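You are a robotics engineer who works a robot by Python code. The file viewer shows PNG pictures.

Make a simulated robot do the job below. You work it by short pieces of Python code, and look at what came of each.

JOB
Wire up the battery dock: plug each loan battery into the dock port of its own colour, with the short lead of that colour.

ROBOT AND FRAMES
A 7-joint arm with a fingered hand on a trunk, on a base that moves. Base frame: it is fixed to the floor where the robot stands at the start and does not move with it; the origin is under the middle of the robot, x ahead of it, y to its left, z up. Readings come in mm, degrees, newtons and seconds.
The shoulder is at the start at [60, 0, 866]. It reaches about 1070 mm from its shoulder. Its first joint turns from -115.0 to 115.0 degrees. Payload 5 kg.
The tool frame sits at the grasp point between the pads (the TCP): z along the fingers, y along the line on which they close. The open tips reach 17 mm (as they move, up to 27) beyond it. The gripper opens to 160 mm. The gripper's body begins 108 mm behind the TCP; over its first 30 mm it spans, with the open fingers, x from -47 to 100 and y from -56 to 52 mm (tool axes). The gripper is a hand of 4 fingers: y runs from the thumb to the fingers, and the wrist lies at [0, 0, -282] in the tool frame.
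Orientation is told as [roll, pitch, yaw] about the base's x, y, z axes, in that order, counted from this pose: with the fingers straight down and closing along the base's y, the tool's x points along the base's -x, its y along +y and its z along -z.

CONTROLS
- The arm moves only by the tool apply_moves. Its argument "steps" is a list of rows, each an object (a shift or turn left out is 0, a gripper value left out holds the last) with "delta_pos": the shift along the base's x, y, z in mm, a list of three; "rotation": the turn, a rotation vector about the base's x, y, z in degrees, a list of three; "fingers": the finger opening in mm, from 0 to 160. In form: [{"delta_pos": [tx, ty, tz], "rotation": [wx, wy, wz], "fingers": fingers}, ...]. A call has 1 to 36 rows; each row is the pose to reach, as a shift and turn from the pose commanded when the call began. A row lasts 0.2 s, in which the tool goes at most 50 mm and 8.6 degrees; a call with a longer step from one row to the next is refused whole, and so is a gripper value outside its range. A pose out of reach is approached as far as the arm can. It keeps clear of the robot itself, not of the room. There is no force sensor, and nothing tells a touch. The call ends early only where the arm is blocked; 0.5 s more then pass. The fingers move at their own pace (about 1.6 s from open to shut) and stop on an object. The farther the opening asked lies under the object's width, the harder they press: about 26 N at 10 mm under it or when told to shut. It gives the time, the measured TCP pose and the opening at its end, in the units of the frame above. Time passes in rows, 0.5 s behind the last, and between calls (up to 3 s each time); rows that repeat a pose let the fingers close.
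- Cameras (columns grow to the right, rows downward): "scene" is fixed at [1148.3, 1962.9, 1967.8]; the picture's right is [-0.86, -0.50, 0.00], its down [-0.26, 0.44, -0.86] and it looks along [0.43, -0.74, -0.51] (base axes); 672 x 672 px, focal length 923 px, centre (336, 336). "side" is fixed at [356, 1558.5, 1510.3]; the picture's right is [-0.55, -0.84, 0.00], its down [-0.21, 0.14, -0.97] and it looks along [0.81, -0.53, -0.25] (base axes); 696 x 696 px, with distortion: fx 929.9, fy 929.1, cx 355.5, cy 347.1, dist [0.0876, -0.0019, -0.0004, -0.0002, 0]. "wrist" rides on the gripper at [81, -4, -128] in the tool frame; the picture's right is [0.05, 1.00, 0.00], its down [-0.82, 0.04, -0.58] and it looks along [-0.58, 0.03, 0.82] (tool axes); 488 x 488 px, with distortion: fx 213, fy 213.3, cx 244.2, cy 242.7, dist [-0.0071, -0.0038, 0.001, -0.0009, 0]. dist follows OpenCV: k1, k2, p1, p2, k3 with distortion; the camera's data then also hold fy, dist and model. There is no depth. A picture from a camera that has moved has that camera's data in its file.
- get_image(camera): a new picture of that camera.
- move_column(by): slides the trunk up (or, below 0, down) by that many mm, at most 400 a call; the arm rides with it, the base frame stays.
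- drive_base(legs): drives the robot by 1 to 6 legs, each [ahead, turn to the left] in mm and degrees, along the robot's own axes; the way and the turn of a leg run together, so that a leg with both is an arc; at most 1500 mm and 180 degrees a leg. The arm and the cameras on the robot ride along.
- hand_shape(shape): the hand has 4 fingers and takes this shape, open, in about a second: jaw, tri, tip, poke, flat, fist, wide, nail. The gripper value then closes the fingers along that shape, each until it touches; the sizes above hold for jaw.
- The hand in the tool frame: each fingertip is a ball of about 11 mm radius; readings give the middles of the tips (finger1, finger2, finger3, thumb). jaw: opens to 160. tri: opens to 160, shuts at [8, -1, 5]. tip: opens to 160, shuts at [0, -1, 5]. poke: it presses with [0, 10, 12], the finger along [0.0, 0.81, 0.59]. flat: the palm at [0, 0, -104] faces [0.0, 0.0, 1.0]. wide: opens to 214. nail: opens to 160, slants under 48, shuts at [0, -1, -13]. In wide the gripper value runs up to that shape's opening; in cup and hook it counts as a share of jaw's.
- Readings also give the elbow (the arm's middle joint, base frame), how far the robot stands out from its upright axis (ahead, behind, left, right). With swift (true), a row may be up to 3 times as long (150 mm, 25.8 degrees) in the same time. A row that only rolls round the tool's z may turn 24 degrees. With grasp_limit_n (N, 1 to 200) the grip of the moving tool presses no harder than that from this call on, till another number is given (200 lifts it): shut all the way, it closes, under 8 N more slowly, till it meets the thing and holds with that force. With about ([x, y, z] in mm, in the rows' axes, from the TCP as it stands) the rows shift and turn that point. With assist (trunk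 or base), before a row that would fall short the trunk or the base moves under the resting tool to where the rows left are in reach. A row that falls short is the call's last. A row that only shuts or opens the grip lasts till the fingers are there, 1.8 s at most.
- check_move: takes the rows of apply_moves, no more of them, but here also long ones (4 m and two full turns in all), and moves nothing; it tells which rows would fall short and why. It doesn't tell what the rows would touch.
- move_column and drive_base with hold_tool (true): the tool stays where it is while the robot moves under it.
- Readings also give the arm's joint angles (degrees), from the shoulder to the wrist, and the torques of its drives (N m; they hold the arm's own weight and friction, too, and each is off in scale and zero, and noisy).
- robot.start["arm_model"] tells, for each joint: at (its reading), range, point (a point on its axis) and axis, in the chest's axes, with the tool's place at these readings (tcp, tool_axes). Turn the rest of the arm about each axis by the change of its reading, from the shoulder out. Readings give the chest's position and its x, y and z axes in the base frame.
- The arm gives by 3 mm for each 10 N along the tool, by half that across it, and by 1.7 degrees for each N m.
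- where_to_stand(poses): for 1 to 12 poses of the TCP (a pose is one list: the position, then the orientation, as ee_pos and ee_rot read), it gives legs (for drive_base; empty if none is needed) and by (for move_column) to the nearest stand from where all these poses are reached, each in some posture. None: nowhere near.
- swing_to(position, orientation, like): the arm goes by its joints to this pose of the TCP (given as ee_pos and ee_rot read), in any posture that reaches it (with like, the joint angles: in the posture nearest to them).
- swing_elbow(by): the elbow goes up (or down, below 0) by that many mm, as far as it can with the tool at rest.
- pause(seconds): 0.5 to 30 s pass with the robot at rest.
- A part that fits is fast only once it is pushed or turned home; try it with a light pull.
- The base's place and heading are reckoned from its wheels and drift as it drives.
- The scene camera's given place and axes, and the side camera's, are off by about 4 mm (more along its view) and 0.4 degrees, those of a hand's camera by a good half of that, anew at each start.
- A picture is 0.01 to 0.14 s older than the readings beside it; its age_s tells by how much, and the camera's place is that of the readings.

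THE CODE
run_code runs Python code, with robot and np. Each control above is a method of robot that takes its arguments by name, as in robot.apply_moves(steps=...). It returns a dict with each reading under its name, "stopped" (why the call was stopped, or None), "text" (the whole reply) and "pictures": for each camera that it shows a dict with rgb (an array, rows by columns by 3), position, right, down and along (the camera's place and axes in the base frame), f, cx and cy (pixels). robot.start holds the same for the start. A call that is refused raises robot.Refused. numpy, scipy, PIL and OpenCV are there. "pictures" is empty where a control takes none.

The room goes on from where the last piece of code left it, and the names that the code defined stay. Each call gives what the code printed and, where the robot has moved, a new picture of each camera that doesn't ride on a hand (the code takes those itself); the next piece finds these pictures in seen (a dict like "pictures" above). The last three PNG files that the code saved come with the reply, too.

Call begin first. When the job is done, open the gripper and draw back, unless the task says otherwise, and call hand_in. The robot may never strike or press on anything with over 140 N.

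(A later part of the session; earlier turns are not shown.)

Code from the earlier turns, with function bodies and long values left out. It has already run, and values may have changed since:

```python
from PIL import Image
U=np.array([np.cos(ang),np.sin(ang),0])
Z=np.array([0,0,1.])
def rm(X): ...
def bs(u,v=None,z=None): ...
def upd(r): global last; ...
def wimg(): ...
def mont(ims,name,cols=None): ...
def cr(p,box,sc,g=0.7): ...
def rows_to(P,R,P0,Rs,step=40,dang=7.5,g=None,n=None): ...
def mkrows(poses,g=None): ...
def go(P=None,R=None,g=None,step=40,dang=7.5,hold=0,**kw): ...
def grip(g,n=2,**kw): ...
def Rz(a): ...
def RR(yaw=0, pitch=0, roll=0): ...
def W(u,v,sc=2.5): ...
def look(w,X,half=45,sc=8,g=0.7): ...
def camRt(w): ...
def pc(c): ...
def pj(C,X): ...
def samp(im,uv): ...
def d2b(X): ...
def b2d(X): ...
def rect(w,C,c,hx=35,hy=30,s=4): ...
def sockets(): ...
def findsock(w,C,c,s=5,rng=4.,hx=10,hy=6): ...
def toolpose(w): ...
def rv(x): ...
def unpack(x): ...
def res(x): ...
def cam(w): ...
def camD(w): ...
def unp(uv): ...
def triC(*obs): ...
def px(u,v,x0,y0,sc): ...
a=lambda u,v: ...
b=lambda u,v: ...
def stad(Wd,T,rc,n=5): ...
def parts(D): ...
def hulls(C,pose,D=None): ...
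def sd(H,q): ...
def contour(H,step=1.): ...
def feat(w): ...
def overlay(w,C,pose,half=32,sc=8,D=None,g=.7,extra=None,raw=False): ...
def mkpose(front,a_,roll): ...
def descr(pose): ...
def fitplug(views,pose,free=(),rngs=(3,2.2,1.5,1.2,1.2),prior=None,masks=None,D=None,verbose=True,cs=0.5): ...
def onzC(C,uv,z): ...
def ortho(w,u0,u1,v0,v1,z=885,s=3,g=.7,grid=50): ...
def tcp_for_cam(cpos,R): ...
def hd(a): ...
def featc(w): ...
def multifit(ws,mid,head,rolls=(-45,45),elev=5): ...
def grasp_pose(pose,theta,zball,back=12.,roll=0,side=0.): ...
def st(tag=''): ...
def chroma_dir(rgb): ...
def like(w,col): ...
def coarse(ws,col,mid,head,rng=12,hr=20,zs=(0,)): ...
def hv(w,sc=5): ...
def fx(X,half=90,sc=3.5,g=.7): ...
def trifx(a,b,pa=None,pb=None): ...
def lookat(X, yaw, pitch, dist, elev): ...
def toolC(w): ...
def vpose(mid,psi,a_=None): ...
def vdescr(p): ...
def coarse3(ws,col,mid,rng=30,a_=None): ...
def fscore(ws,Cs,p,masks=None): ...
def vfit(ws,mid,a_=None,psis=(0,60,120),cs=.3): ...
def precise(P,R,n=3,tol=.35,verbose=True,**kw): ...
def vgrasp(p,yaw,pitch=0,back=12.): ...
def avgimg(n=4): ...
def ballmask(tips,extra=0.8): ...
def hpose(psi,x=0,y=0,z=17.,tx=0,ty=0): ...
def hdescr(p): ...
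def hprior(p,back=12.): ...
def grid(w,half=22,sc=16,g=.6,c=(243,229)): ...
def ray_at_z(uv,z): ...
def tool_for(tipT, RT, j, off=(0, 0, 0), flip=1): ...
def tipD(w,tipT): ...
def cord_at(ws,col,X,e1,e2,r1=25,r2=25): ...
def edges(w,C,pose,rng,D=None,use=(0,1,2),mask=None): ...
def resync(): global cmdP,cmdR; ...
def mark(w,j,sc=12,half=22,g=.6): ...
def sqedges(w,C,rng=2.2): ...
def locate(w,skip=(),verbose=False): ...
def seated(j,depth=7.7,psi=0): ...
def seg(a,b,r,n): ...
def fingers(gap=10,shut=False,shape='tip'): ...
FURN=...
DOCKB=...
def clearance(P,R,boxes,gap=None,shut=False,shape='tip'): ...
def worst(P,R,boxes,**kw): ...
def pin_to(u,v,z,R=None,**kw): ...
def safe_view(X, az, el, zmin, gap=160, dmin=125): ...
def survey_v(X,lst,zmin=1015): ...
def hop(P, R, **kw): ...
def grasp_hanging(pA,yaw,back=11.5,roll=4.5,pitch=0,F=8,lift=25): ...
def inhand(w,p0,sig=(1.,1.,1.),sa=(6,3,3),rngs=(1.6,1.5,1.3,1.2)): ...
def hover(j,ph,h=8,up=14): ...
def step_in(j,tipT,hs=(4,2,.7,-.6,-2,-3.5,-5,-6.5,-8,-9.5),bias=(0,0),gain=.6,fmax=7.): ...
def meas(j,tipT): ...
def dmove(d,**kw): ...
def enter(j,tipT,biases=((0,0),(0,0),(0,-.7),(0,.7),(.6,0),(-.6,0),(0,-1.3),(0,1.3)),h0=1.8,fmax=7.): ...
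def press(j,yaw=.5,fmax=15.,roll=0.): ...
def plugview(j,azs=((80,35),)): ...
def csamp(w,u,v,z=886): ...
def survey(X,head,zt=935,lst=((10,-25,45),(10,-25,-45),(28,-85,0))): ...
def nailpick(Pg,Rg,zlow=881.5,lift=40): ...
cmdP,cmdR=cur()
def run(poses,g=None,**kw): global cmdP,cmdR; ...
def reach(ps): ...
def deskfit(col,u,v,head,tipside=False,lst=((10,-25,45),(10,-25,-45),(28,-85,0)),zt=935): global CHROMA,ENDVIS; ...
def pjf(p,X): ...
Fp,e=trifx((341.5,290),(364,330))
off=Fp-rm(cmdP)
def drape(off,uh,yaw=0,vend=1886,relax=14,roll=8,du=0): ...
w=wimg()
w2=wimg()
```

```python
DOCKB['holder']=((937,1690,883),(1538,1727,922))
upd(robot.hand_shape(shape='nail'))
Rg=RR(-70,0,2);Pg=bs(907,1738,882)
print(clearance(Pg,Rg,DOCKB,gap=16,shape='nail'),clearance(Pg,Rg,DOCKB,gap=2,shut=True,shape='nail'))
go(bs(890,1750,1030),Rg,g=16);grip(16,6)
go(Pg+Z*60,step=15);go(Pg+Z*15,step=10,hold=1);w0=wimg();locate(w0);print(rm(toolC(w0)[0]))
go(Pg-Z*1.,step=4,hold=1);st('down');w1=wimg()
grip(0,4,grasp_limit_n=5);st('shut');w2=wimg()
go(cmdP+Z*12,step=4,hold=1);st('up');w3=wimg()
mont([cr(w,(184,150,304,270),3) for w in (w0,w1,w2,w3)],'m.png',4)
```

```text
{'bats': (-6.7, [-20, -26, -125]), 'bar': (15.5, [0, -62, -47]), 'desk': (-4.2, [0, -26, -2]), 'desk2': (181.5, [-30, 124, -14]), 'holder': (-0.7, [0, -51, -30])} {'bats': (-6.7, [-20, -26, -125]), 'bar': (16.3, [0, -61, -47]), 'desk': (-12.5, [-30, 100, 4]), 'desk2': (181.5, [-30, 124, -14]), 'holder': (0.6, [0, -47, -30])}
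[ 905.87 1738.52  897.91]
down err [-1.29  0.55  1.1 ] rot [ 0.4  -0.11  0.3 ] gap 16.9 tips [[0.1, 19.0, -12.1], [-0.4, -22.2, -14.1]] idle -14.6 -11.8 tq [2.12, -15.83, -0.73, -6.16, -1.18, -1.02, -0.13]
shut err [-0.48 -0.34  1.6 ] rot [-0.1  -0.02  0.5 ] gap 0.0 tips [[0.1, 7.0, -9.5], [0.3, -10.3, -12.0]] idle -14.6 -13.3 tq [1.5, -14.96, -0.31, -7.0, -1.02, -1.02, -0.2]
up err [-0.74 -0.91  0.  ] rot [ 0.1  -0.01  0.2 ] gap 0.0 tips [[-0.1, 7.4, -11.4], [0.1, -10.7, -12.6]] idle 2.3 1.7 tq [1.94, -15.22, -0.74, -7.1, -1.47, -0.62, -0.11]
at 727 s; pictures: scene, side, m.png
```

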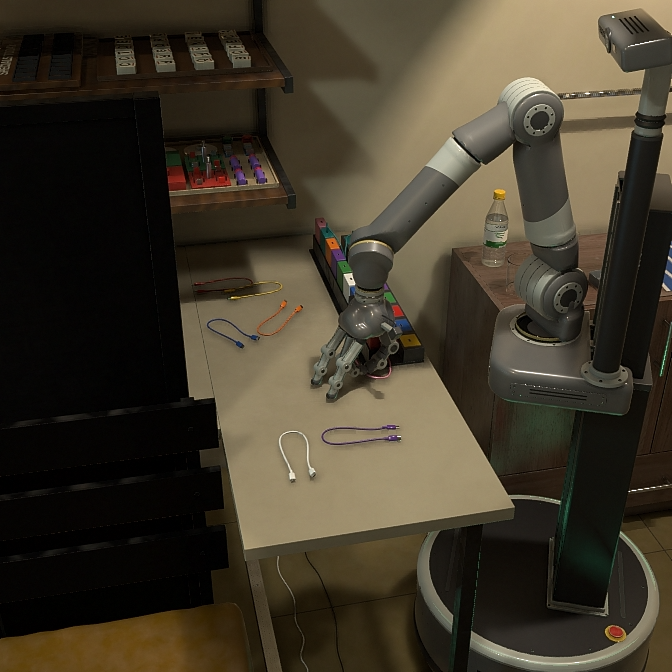

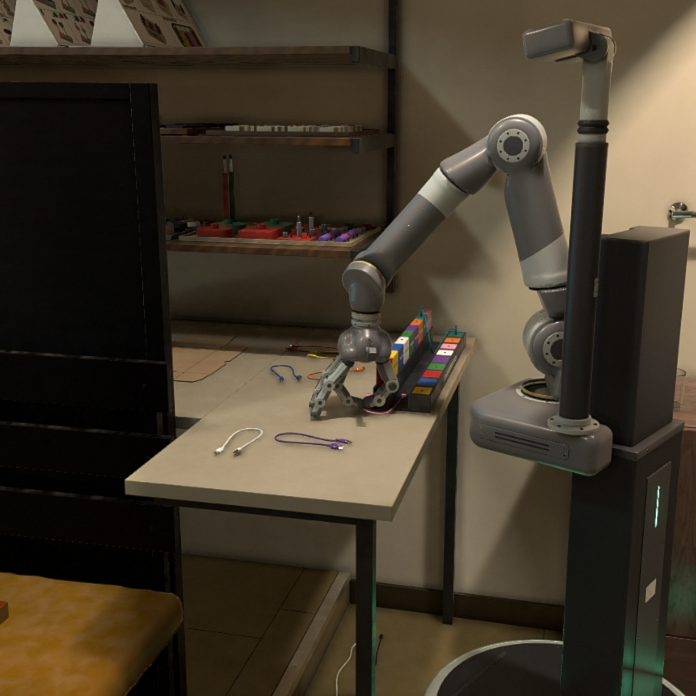

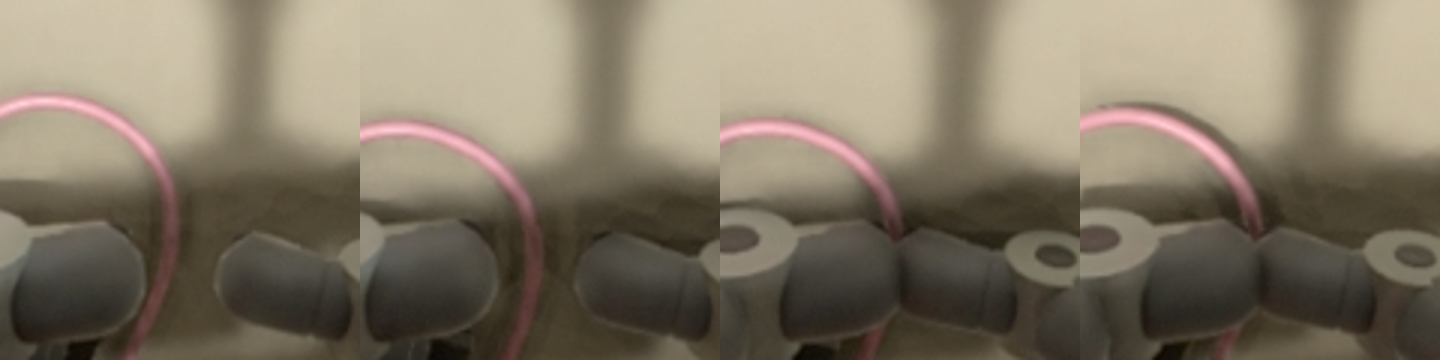

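```python
go(bs(800,1745,905),step=8)
go(bs(820,1790,1000),step=10);go(bs(850,1830,1120),step=10,hold=4);st()
w=wimg();mont([cr(w,(94,80,394,380),2.1)]+fx(bs(850,1830,1030),half=105,sc=3),'m.png',3)
```

```text
err [0.12 2.39 0.8 ] rot [ 0.1   0.11 -0.3 ] gap 0.0 tips [[-0.1, 7.4, -11.4], [0.1, -10.7, -12.6]] idle -2.9 -4.4 tq [0.7, -18.27, 0.67, -8.39, -0.13, -0.07, 0.15]
at 738 s; pictures: scene, side, m.png
```

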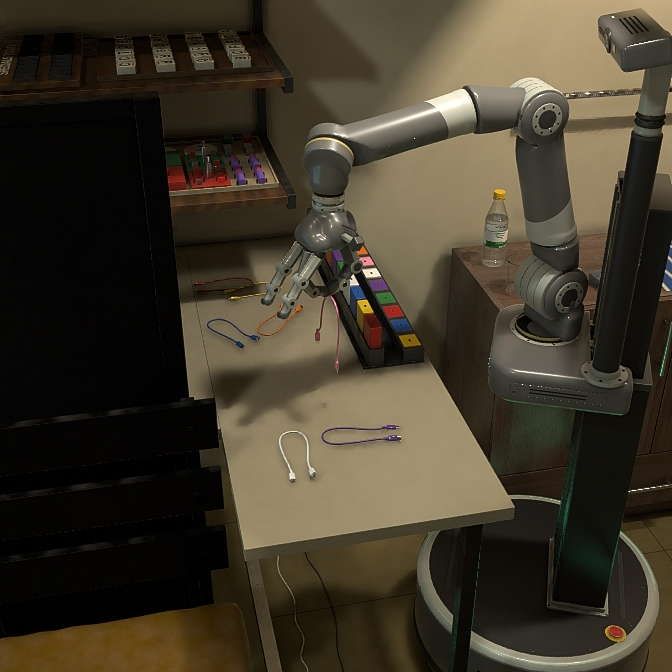

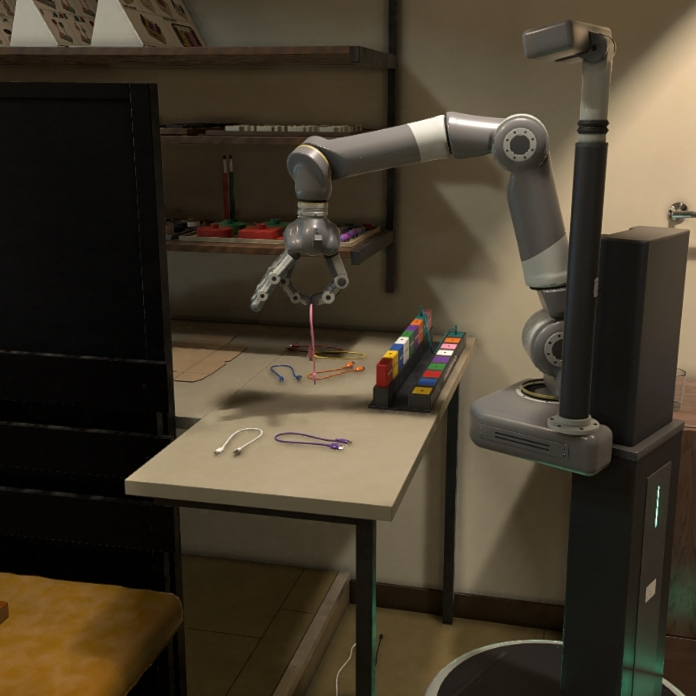

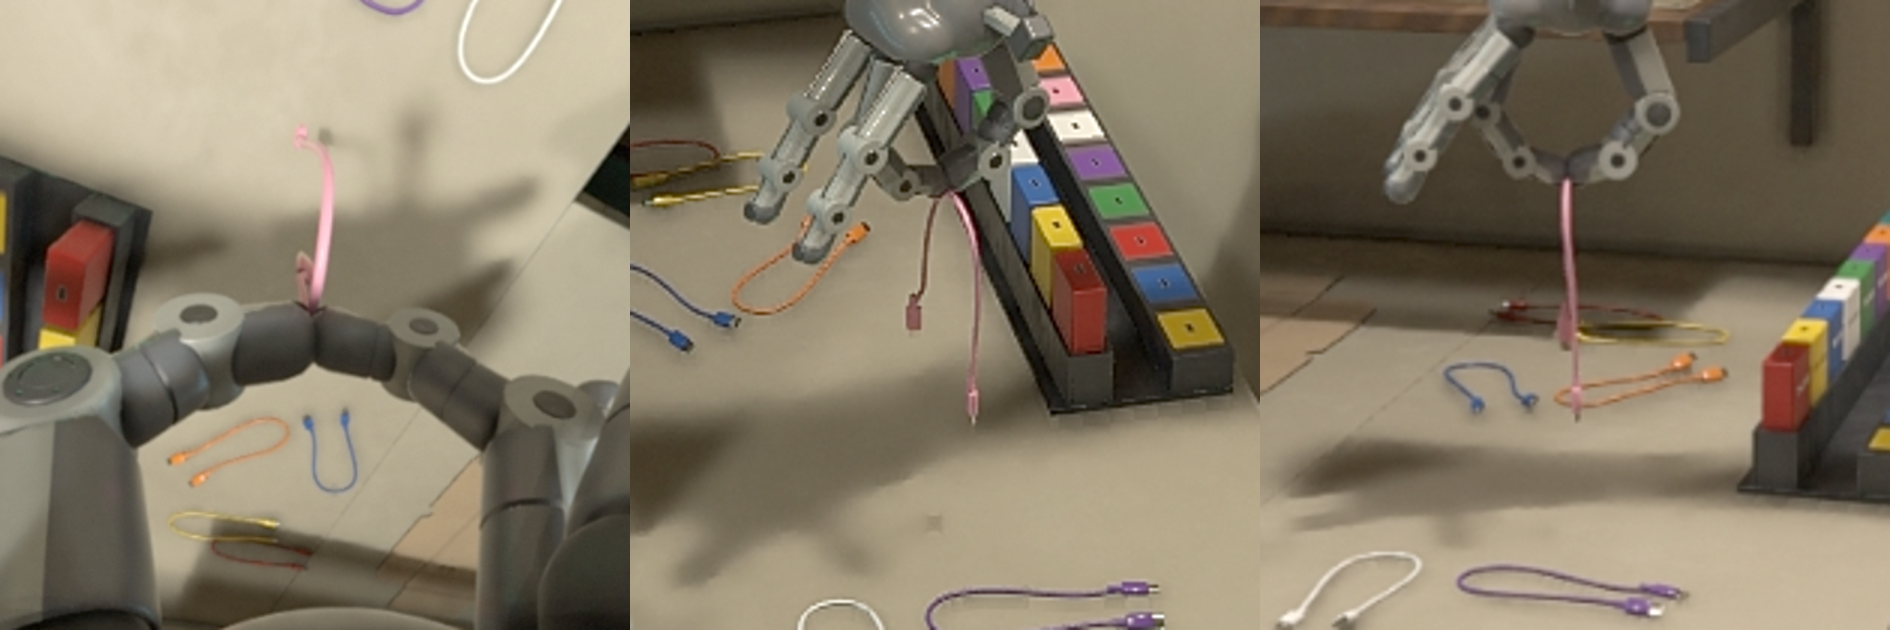

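```python
ims=[]
for y_ in (-70,-35,0):
    go(bs(850,1830,1120),RR(y_,0,2),dang=5,hold=6);w=avgimg(3)
    ims+=[cr(w,(220,125,260,165),9),cr(w,(220,190,260,230),9)]
mont([ims[i] for i in (0,2,4,1,3,5)],'m.png',3)
mont(fx(bs(850,1830,1000),half=60,sc=6),'f.png')
```

```text
at 745 s; pictures: scene, side, m.png, f.png
```

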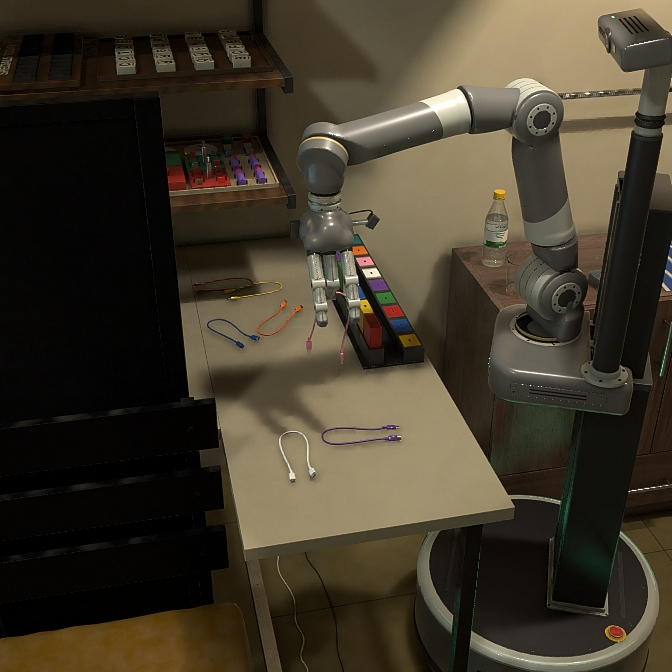

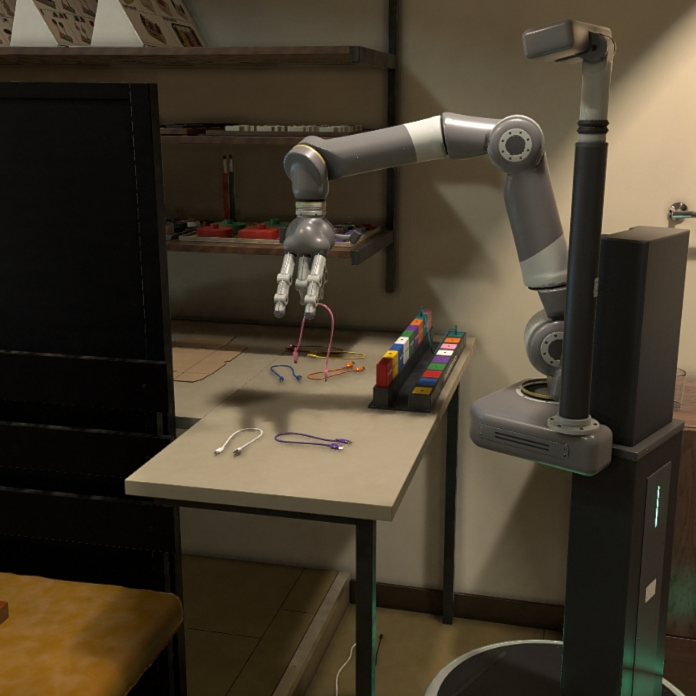

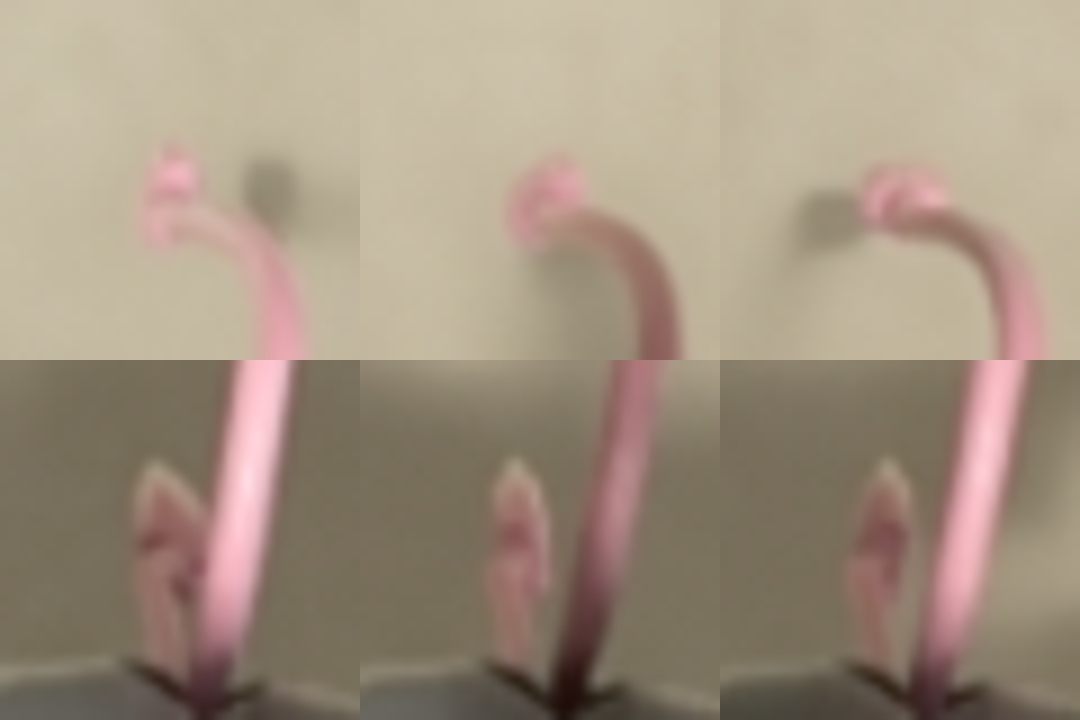

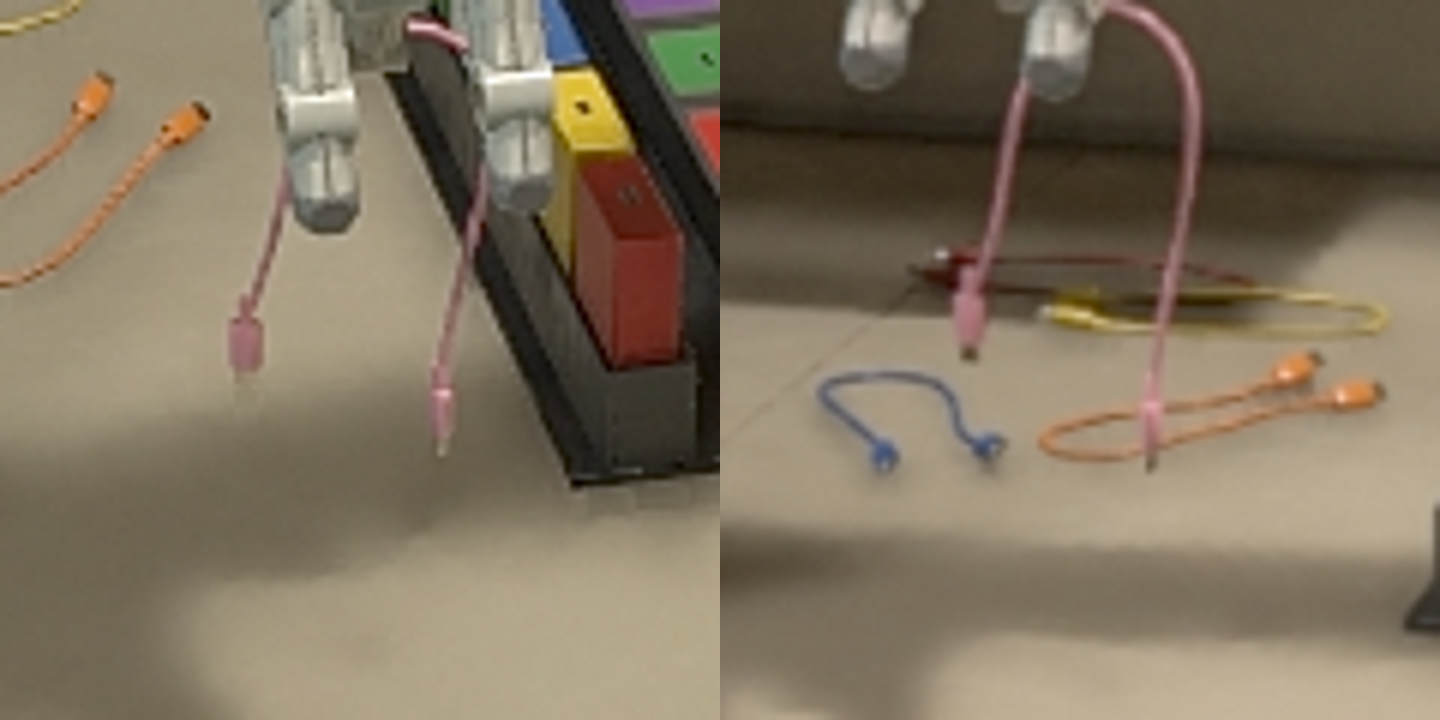

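```python
Fs,e=trifx((309,345),(296,354));Fl,e2=trifx((342,355),(326,373));print(Fs-rm(cmdP),Fl-rm(cmdP),e,e2)
os_=Fs-rm(cmdP);ol_=Fl-rm(cmdP)
uh=1105;ut=uh-os_[0]
go(bs(ut,1790,1165),RR(0,0,2),step=20);go(bs(ut,1712,1165),step=10,hold=4)
ims=fx(bs(uh,1710,990),half=60,sc=4)
go(bs(ut,1712,1075),step=8,hold=3)
ims+=fx(bs(uh,1710,990),half=60,sc=4)
mont(ims,'m.png',4)
w=wimg();Image.fromarray(cr(w,(184,100,304,240),5)).save('w.png')
```

```text
[  -0.68   38.73 -104.75] [  -1.65  -27.22 -138.99] [1.5364997863797698, 1.5364997863797292] [0.8057699475561539, 0.8057699475561865]
at 755 s; pictures: scene, side, m.png, w.png
```

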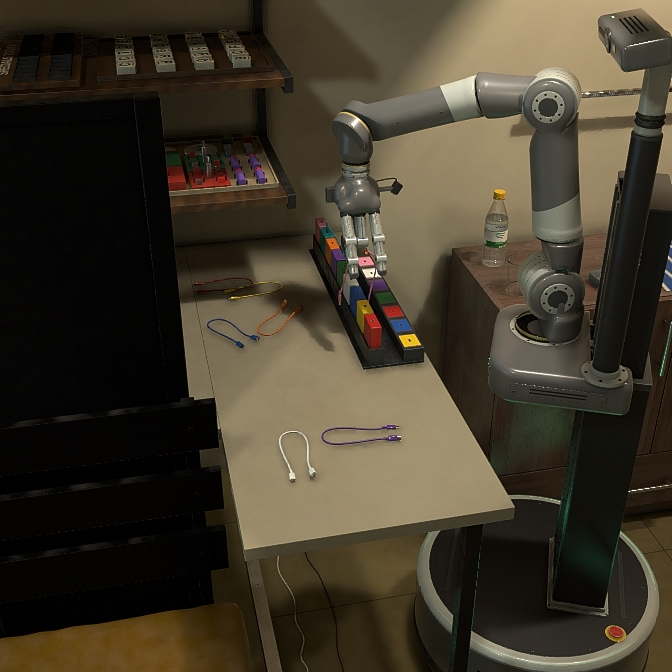

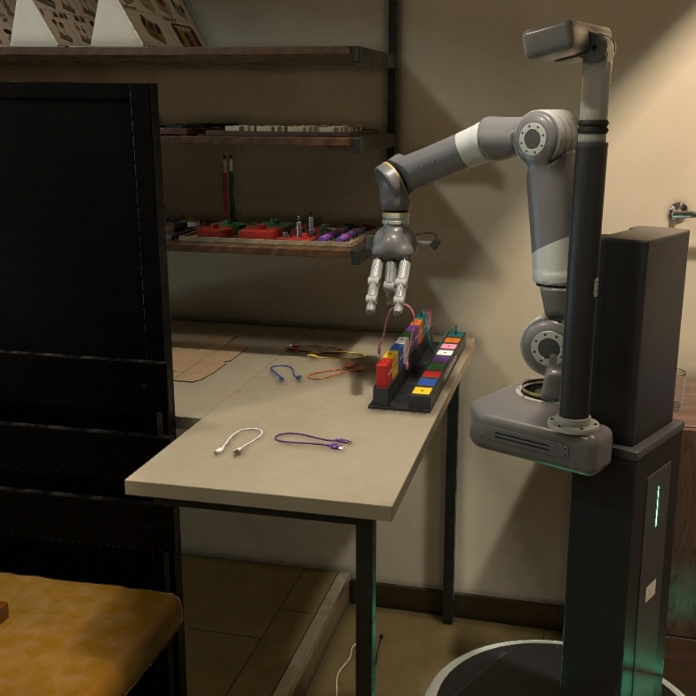

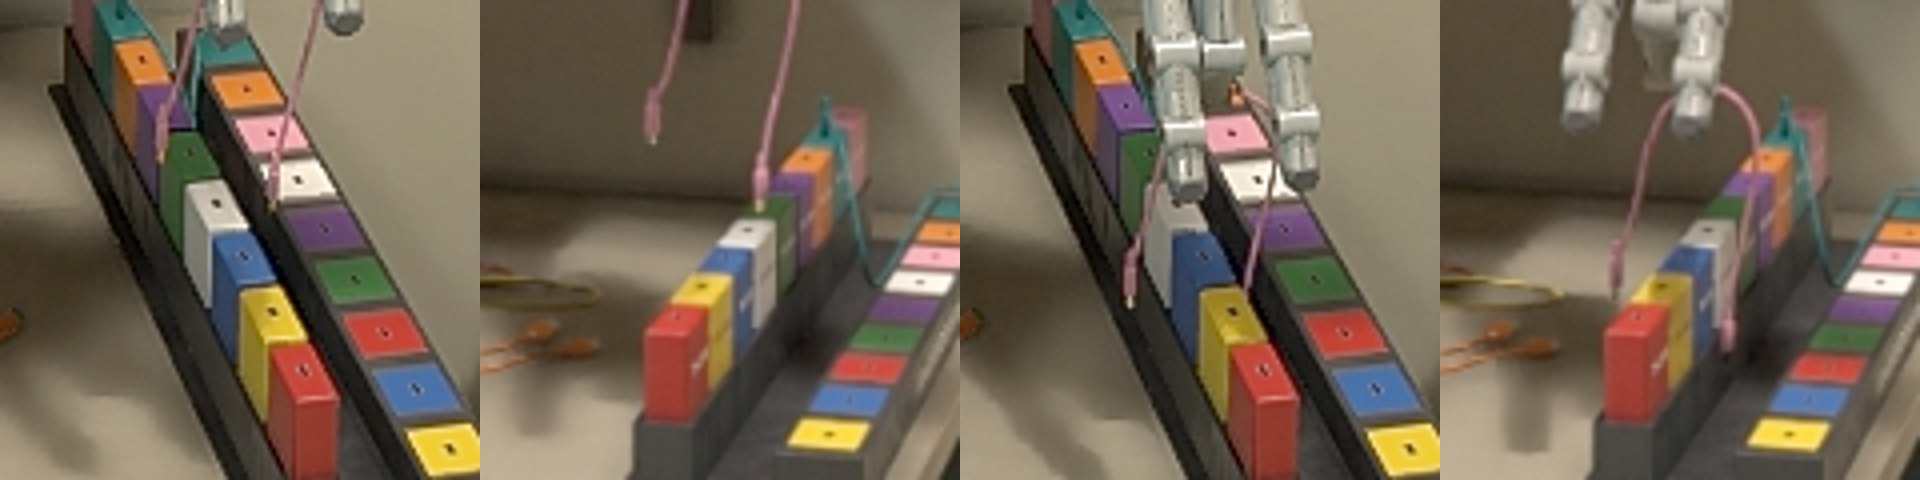

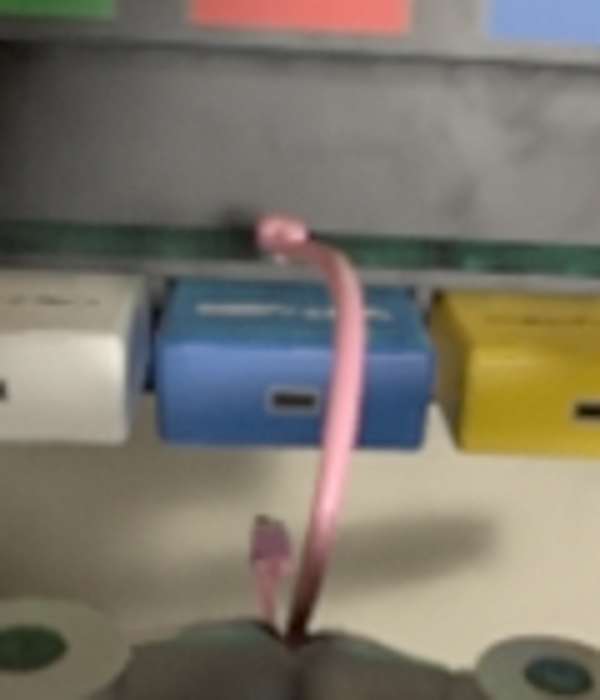

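```python
ims=[]
go(bs(ut,1678,1072),step=5,hold=1);go(bs(ut-10,1677,1072),step=4);go(bs(ut,1677,1072),step=4,hold=1);go(bs(ut,1695,1070),step=4,hold=3)
w=wimg();ims.append(cr(w,(184,100,304,240),3.4))
go(bs(ut,1695,1045),RR(0,0,6),step=5);go(bs(ut,1682,1022),RR(0,0,9),step=5,hold=2)
w=wimg();ims.append(cr(w,(184,100,304,240),3.4))
f1=fx(bs(uh,1700,960),half=50,sc=4.7)
go(bs(ut,1668,1002),step=5);go(bs(ut,1666,992),step=4,hold=3)
w=wimg();ims.append(cr(w,(184,100,304,240),3.4))
mont(f1+fx(bs(uh,1700,960),half=50,sc=4.7),'f.png',4);mont(ims,'m.png');st()
```

```text
err [-0.66  1.6   1.3 ] rot [ 0.2   0.05 -0.3 ] gap 0.0 tips [[-0.1, 7.4, -11.4], [0.1, -10.7, -12.6]] idle -3.7 -4.4 tq [0.62, -14.25, 0.65, -7.44, 0.11, 0.4, 0.13]
at 768 s; pictures: scene, side, f.png, m.png
```

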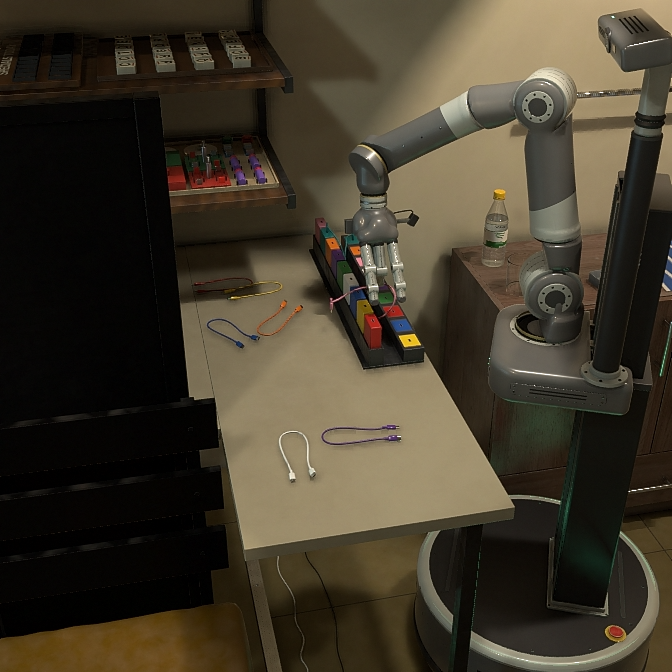

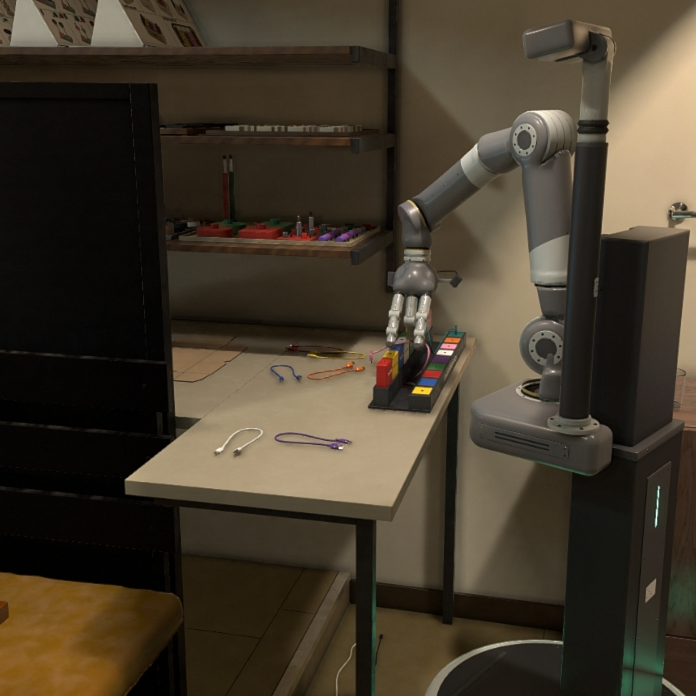

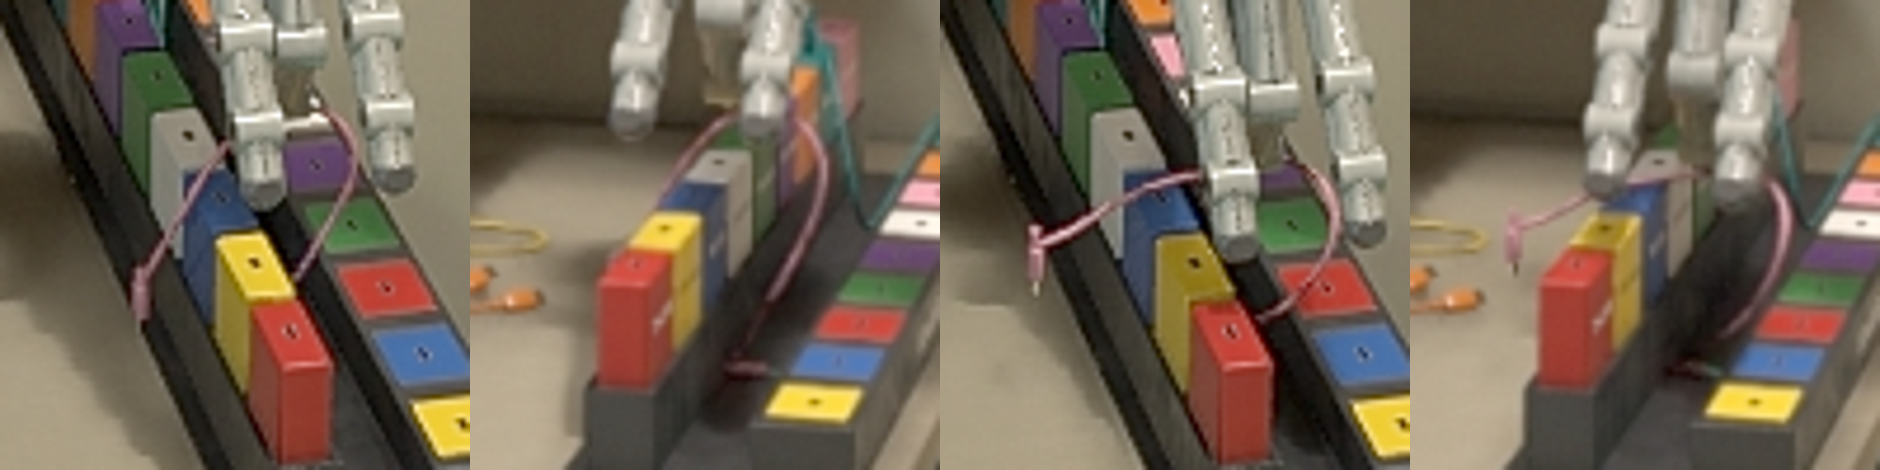

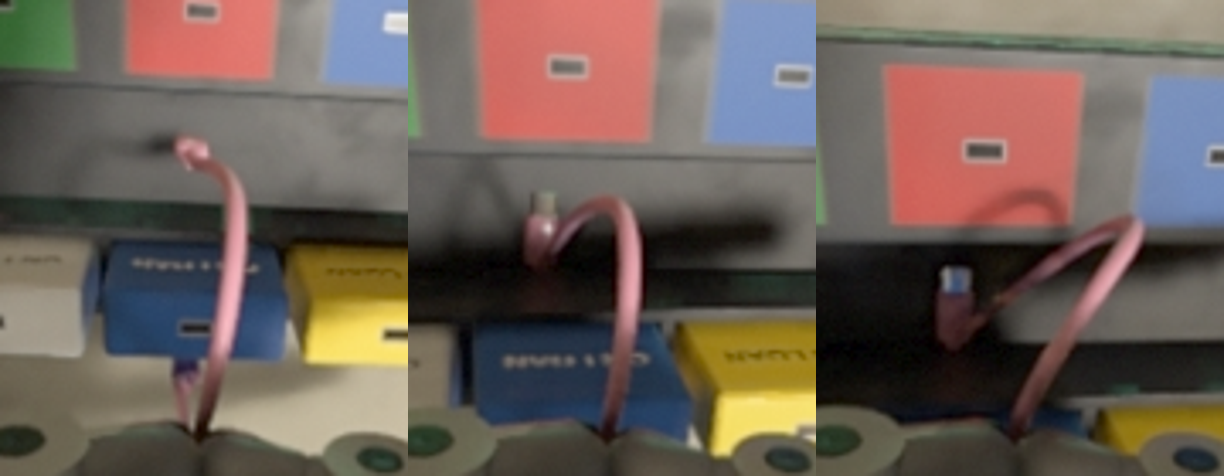

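```python
go(bs(ut-3,1668,986),step=3,hold=1)
grip(14,6,grasp_limit_n=200)
go(cmdP+Z*30,step=8);go(bs(ut,1760,1070),RR(0,0),step=20,hold=2)
w=wimg();locate(w)
mont(fx(bs(uh,1700,960),half=50,sc=6)+[cr(w,(164,60,324,220),3.75)],'f.png',3)
```

```text
at 774 s; pictures: scene, side, f.png
```

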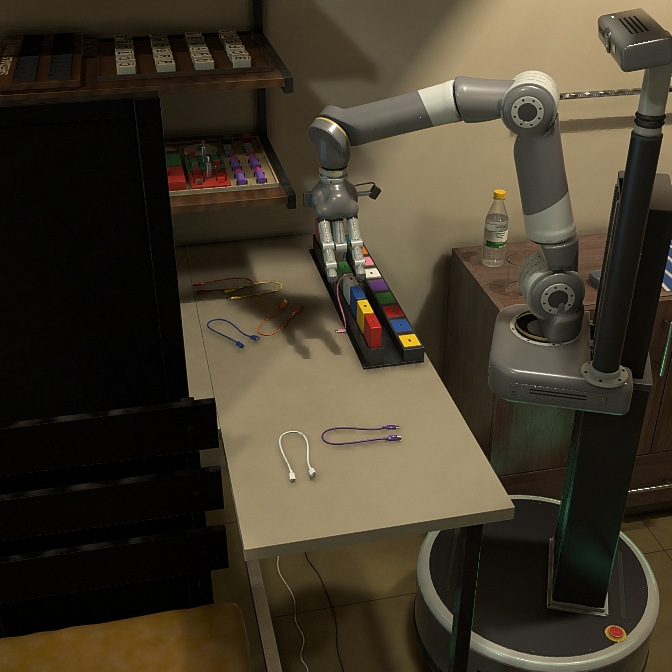

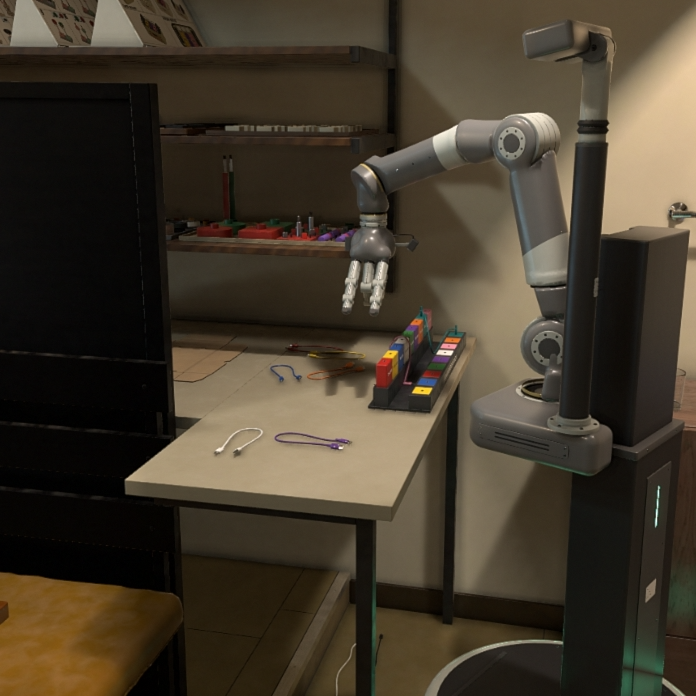

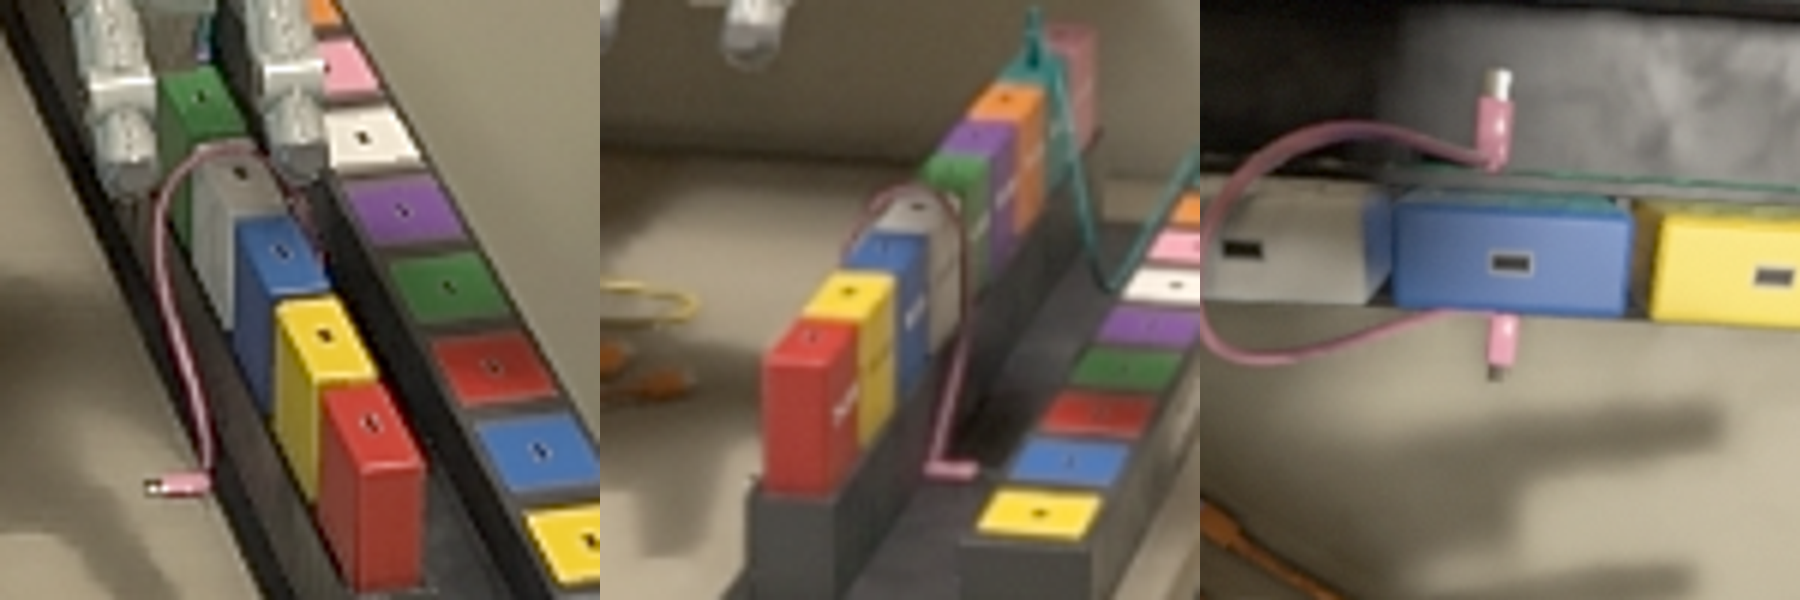

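```python
upd(robot.hand_shape(shape='tip'))
ws=[]
for u_,v_ in ((1120,1745),(1215,1745)):
    go(bs(u_,v_,1050),RR(0,0),hold=1);w=wimg();locate(w);ws.append(w)
for v_ in (1695,1709,1723,1735):
    Xc,s_=cord_at(ws,'pink',bs(1185,v_,990),U,Z,40,40);print(rm(Xc),s_)
mont([cr(w,(144,40,344,240),3) for w in ws],'m.png')
```

```text
[1171.5 1695.   981.5] 0.9591053313279094
[1180.5 1709.   984.5] 0.9360159248400255
[1184. 1723.  981.] 0.9848981333662951
[1180.5 1735.   964.5] 0.9710608900393765
at 777 s; pictures: scene, side, m.png
```

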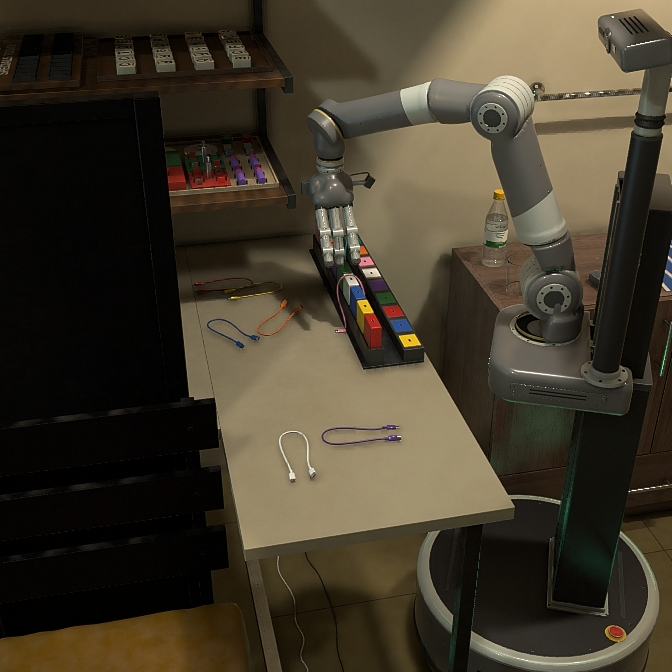

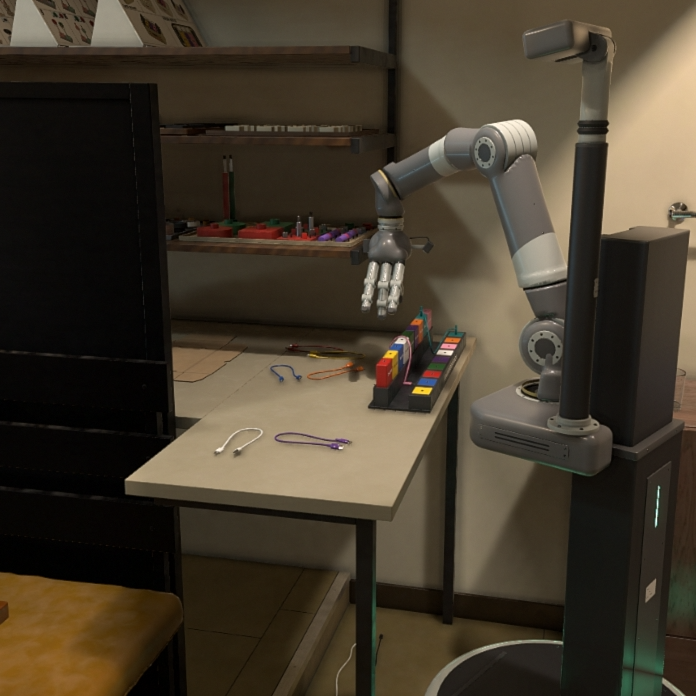

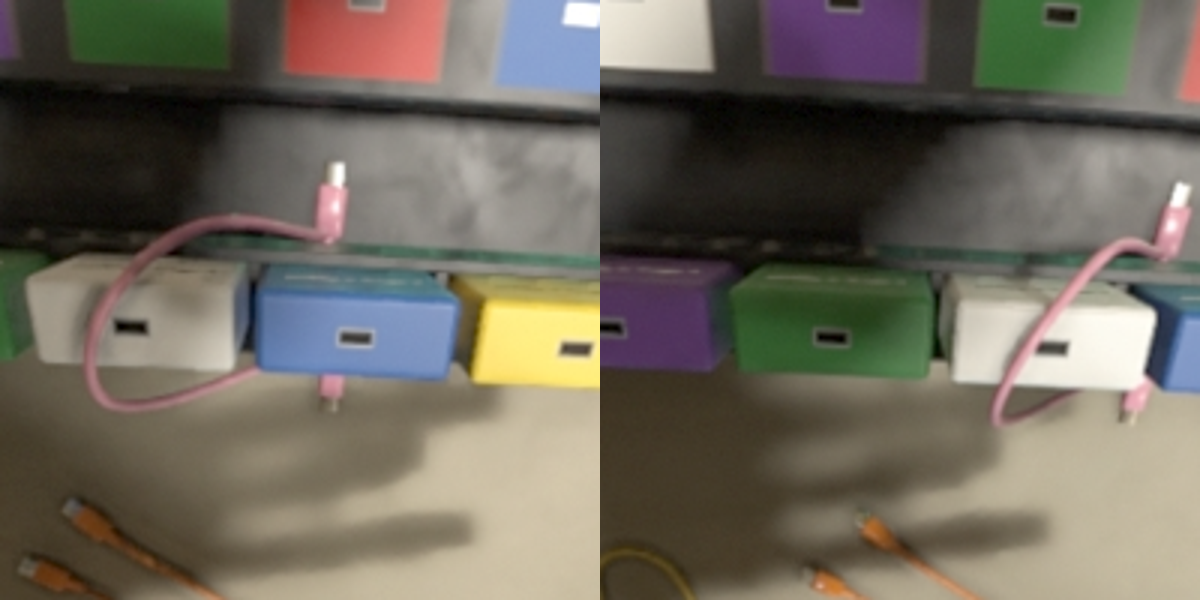

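```python
upd(robot.hand_shape(shape='nail'))
Rg=RR(-35,0,2);Pg=bs(1180.5,1709,981)
print(clearance(Pg,Rg,DOCKB,gap=16,shape='nail')['bats'],clearance(Pg,Rg,DOCKB,gap=2,shut=True,shape='nail')['bats'],worst(Pg,Rg,FURN,gap=16))
go(Pg+Z*60,Rg,g=16);grip(16,6)
go(Pg+Z*15,step=10,hold=1);w0=precise(Pg+Z*15,Rg,n=3,tol=.6)
go(cmdP-Z*15.5,step=4,hold=1);st('down');w1=wimg()
grip(0,4,grasp_limit_n=5);st('shut');w2=wimg()
go(cmdP+Z*20,step=4,hold=1);st('up');w3=wimg()
mont([cr(w,(184,150,304,270),3) for w in (w0,w1,w2,w3)],'m.png',4)
```

```text
(-2.9, [0, -26, -2]) (-3.0, [0, -19, -2]) ('shelf1', 59.8, [-52, 0, -137])
 prec (7, 170) [ 0.78 -0.56 -0.52] [ 0.1  -0.05 -0.15]
 prec (7, 168) [-0.63 -0.36 -0.3 ] [ 0.09 -0.04 -0.15]
 prec (7, 168) [-0.79 -0.31 -0.32] [ 0.1  -0.03 -0.14]
down err [-0.35  2.19  0.31] rot [-0.07  0.22 -0.49] gap 16.1 tips [[0.4, 17.7, -11.5], [-0.8, -20.7, -14.3]] idle -14.0 -14.8 tq [0.67, -16.75, 0.01, -7.71, -0.01, 0.08, 0.14]
shut err [-0.42  2.11  0.51] rot [-0.07  0.22 -0.49] gap 0.0 tips [[-0.2, 8.0, -9.0], [-0.1, -12.2, -12.8]] idle -5.3 -5.9 tq [1.0, -16.68, -0.17, -7.46, -0.07, 0.18, 0.11]
up err [-0.09  0.85  1.41] rot [-0.07  0.22 -0.49] gap 0.0 tips [[-0.2, 8.0, -9.0], [-0.1, -12.2, -12.8]] idle 1.7 2.2 tq [0.68, -16.57, 0.13, -7.92, -0.03, 0.25, 0.1]
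at 789 s; pictures: scene, side, m.png
```

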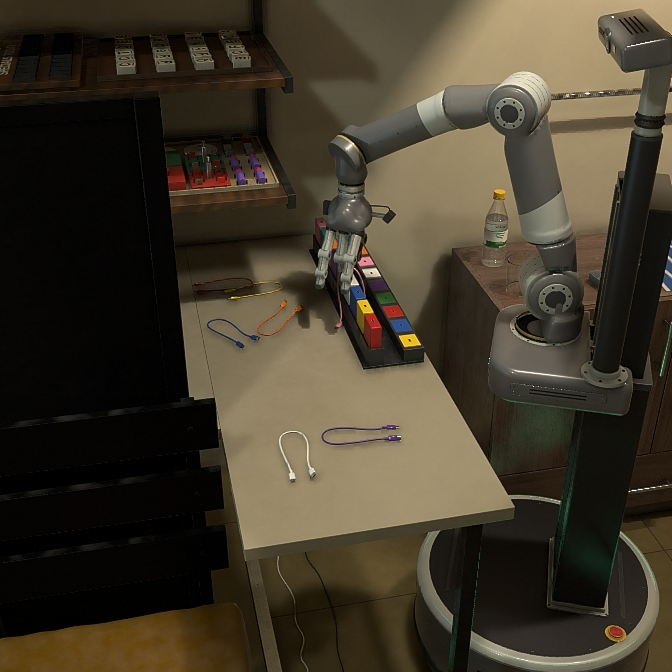

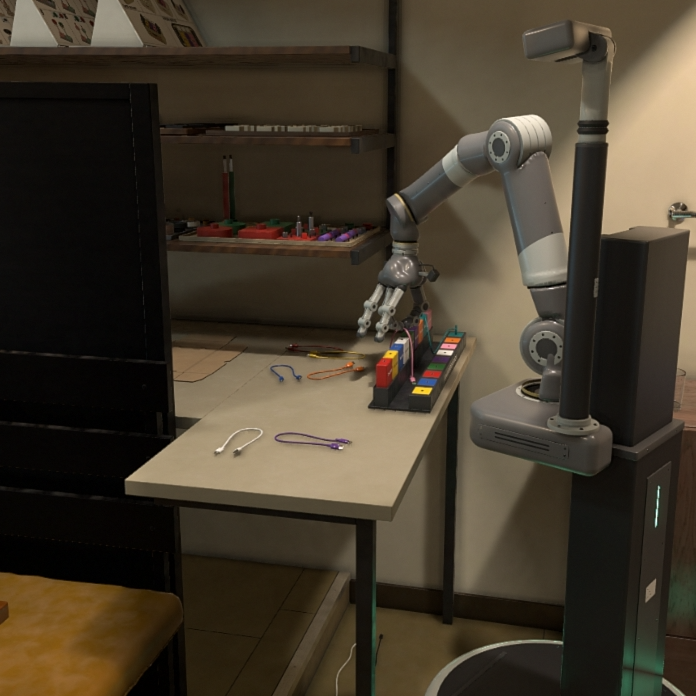

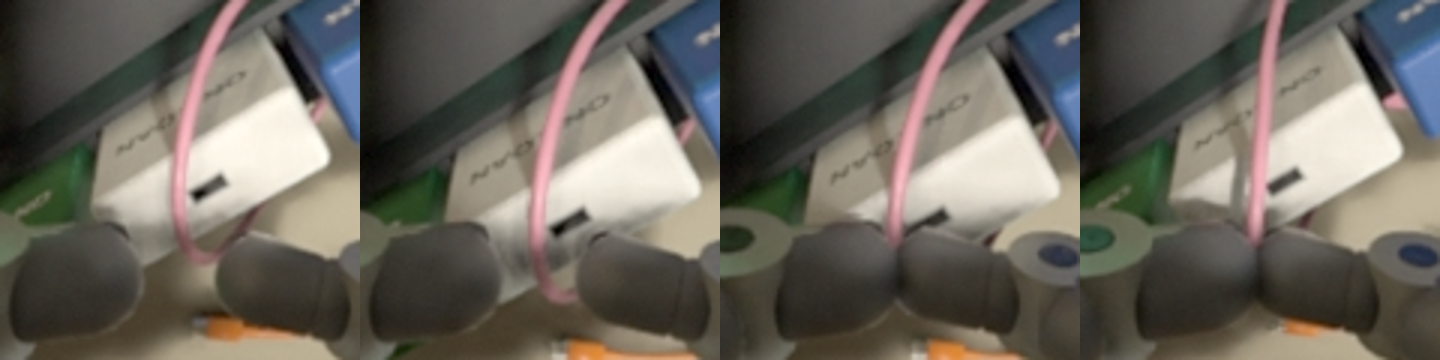

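```python
go(bs(1150,1712,1160),step=12)
go(bs(870,1770,1160),RR(-90,0,3),step=25,dang=5,hold=2)
go(bs(870,1770,1035),step=15);go(bs(870,1800,1005),step=8);go(bs(870,1860,960),step=10);go(bs(870,1910,905),step=10);go(bs(870,1925,888),step=6,hold=1)
grip(18,5,grasp_limit_n=200);go(cmdP+Z*50,step=12)
go(bs(850,1900,1010),RR(0,0),hold=1);w=wimg();locate(w)
Image.fromarray(ortho(w,740,1000,1720,1960,z=885,s=3.6,grid=20)).save('o.png')
```

```text
at 811 s; pictures: scene, side, o.png
```

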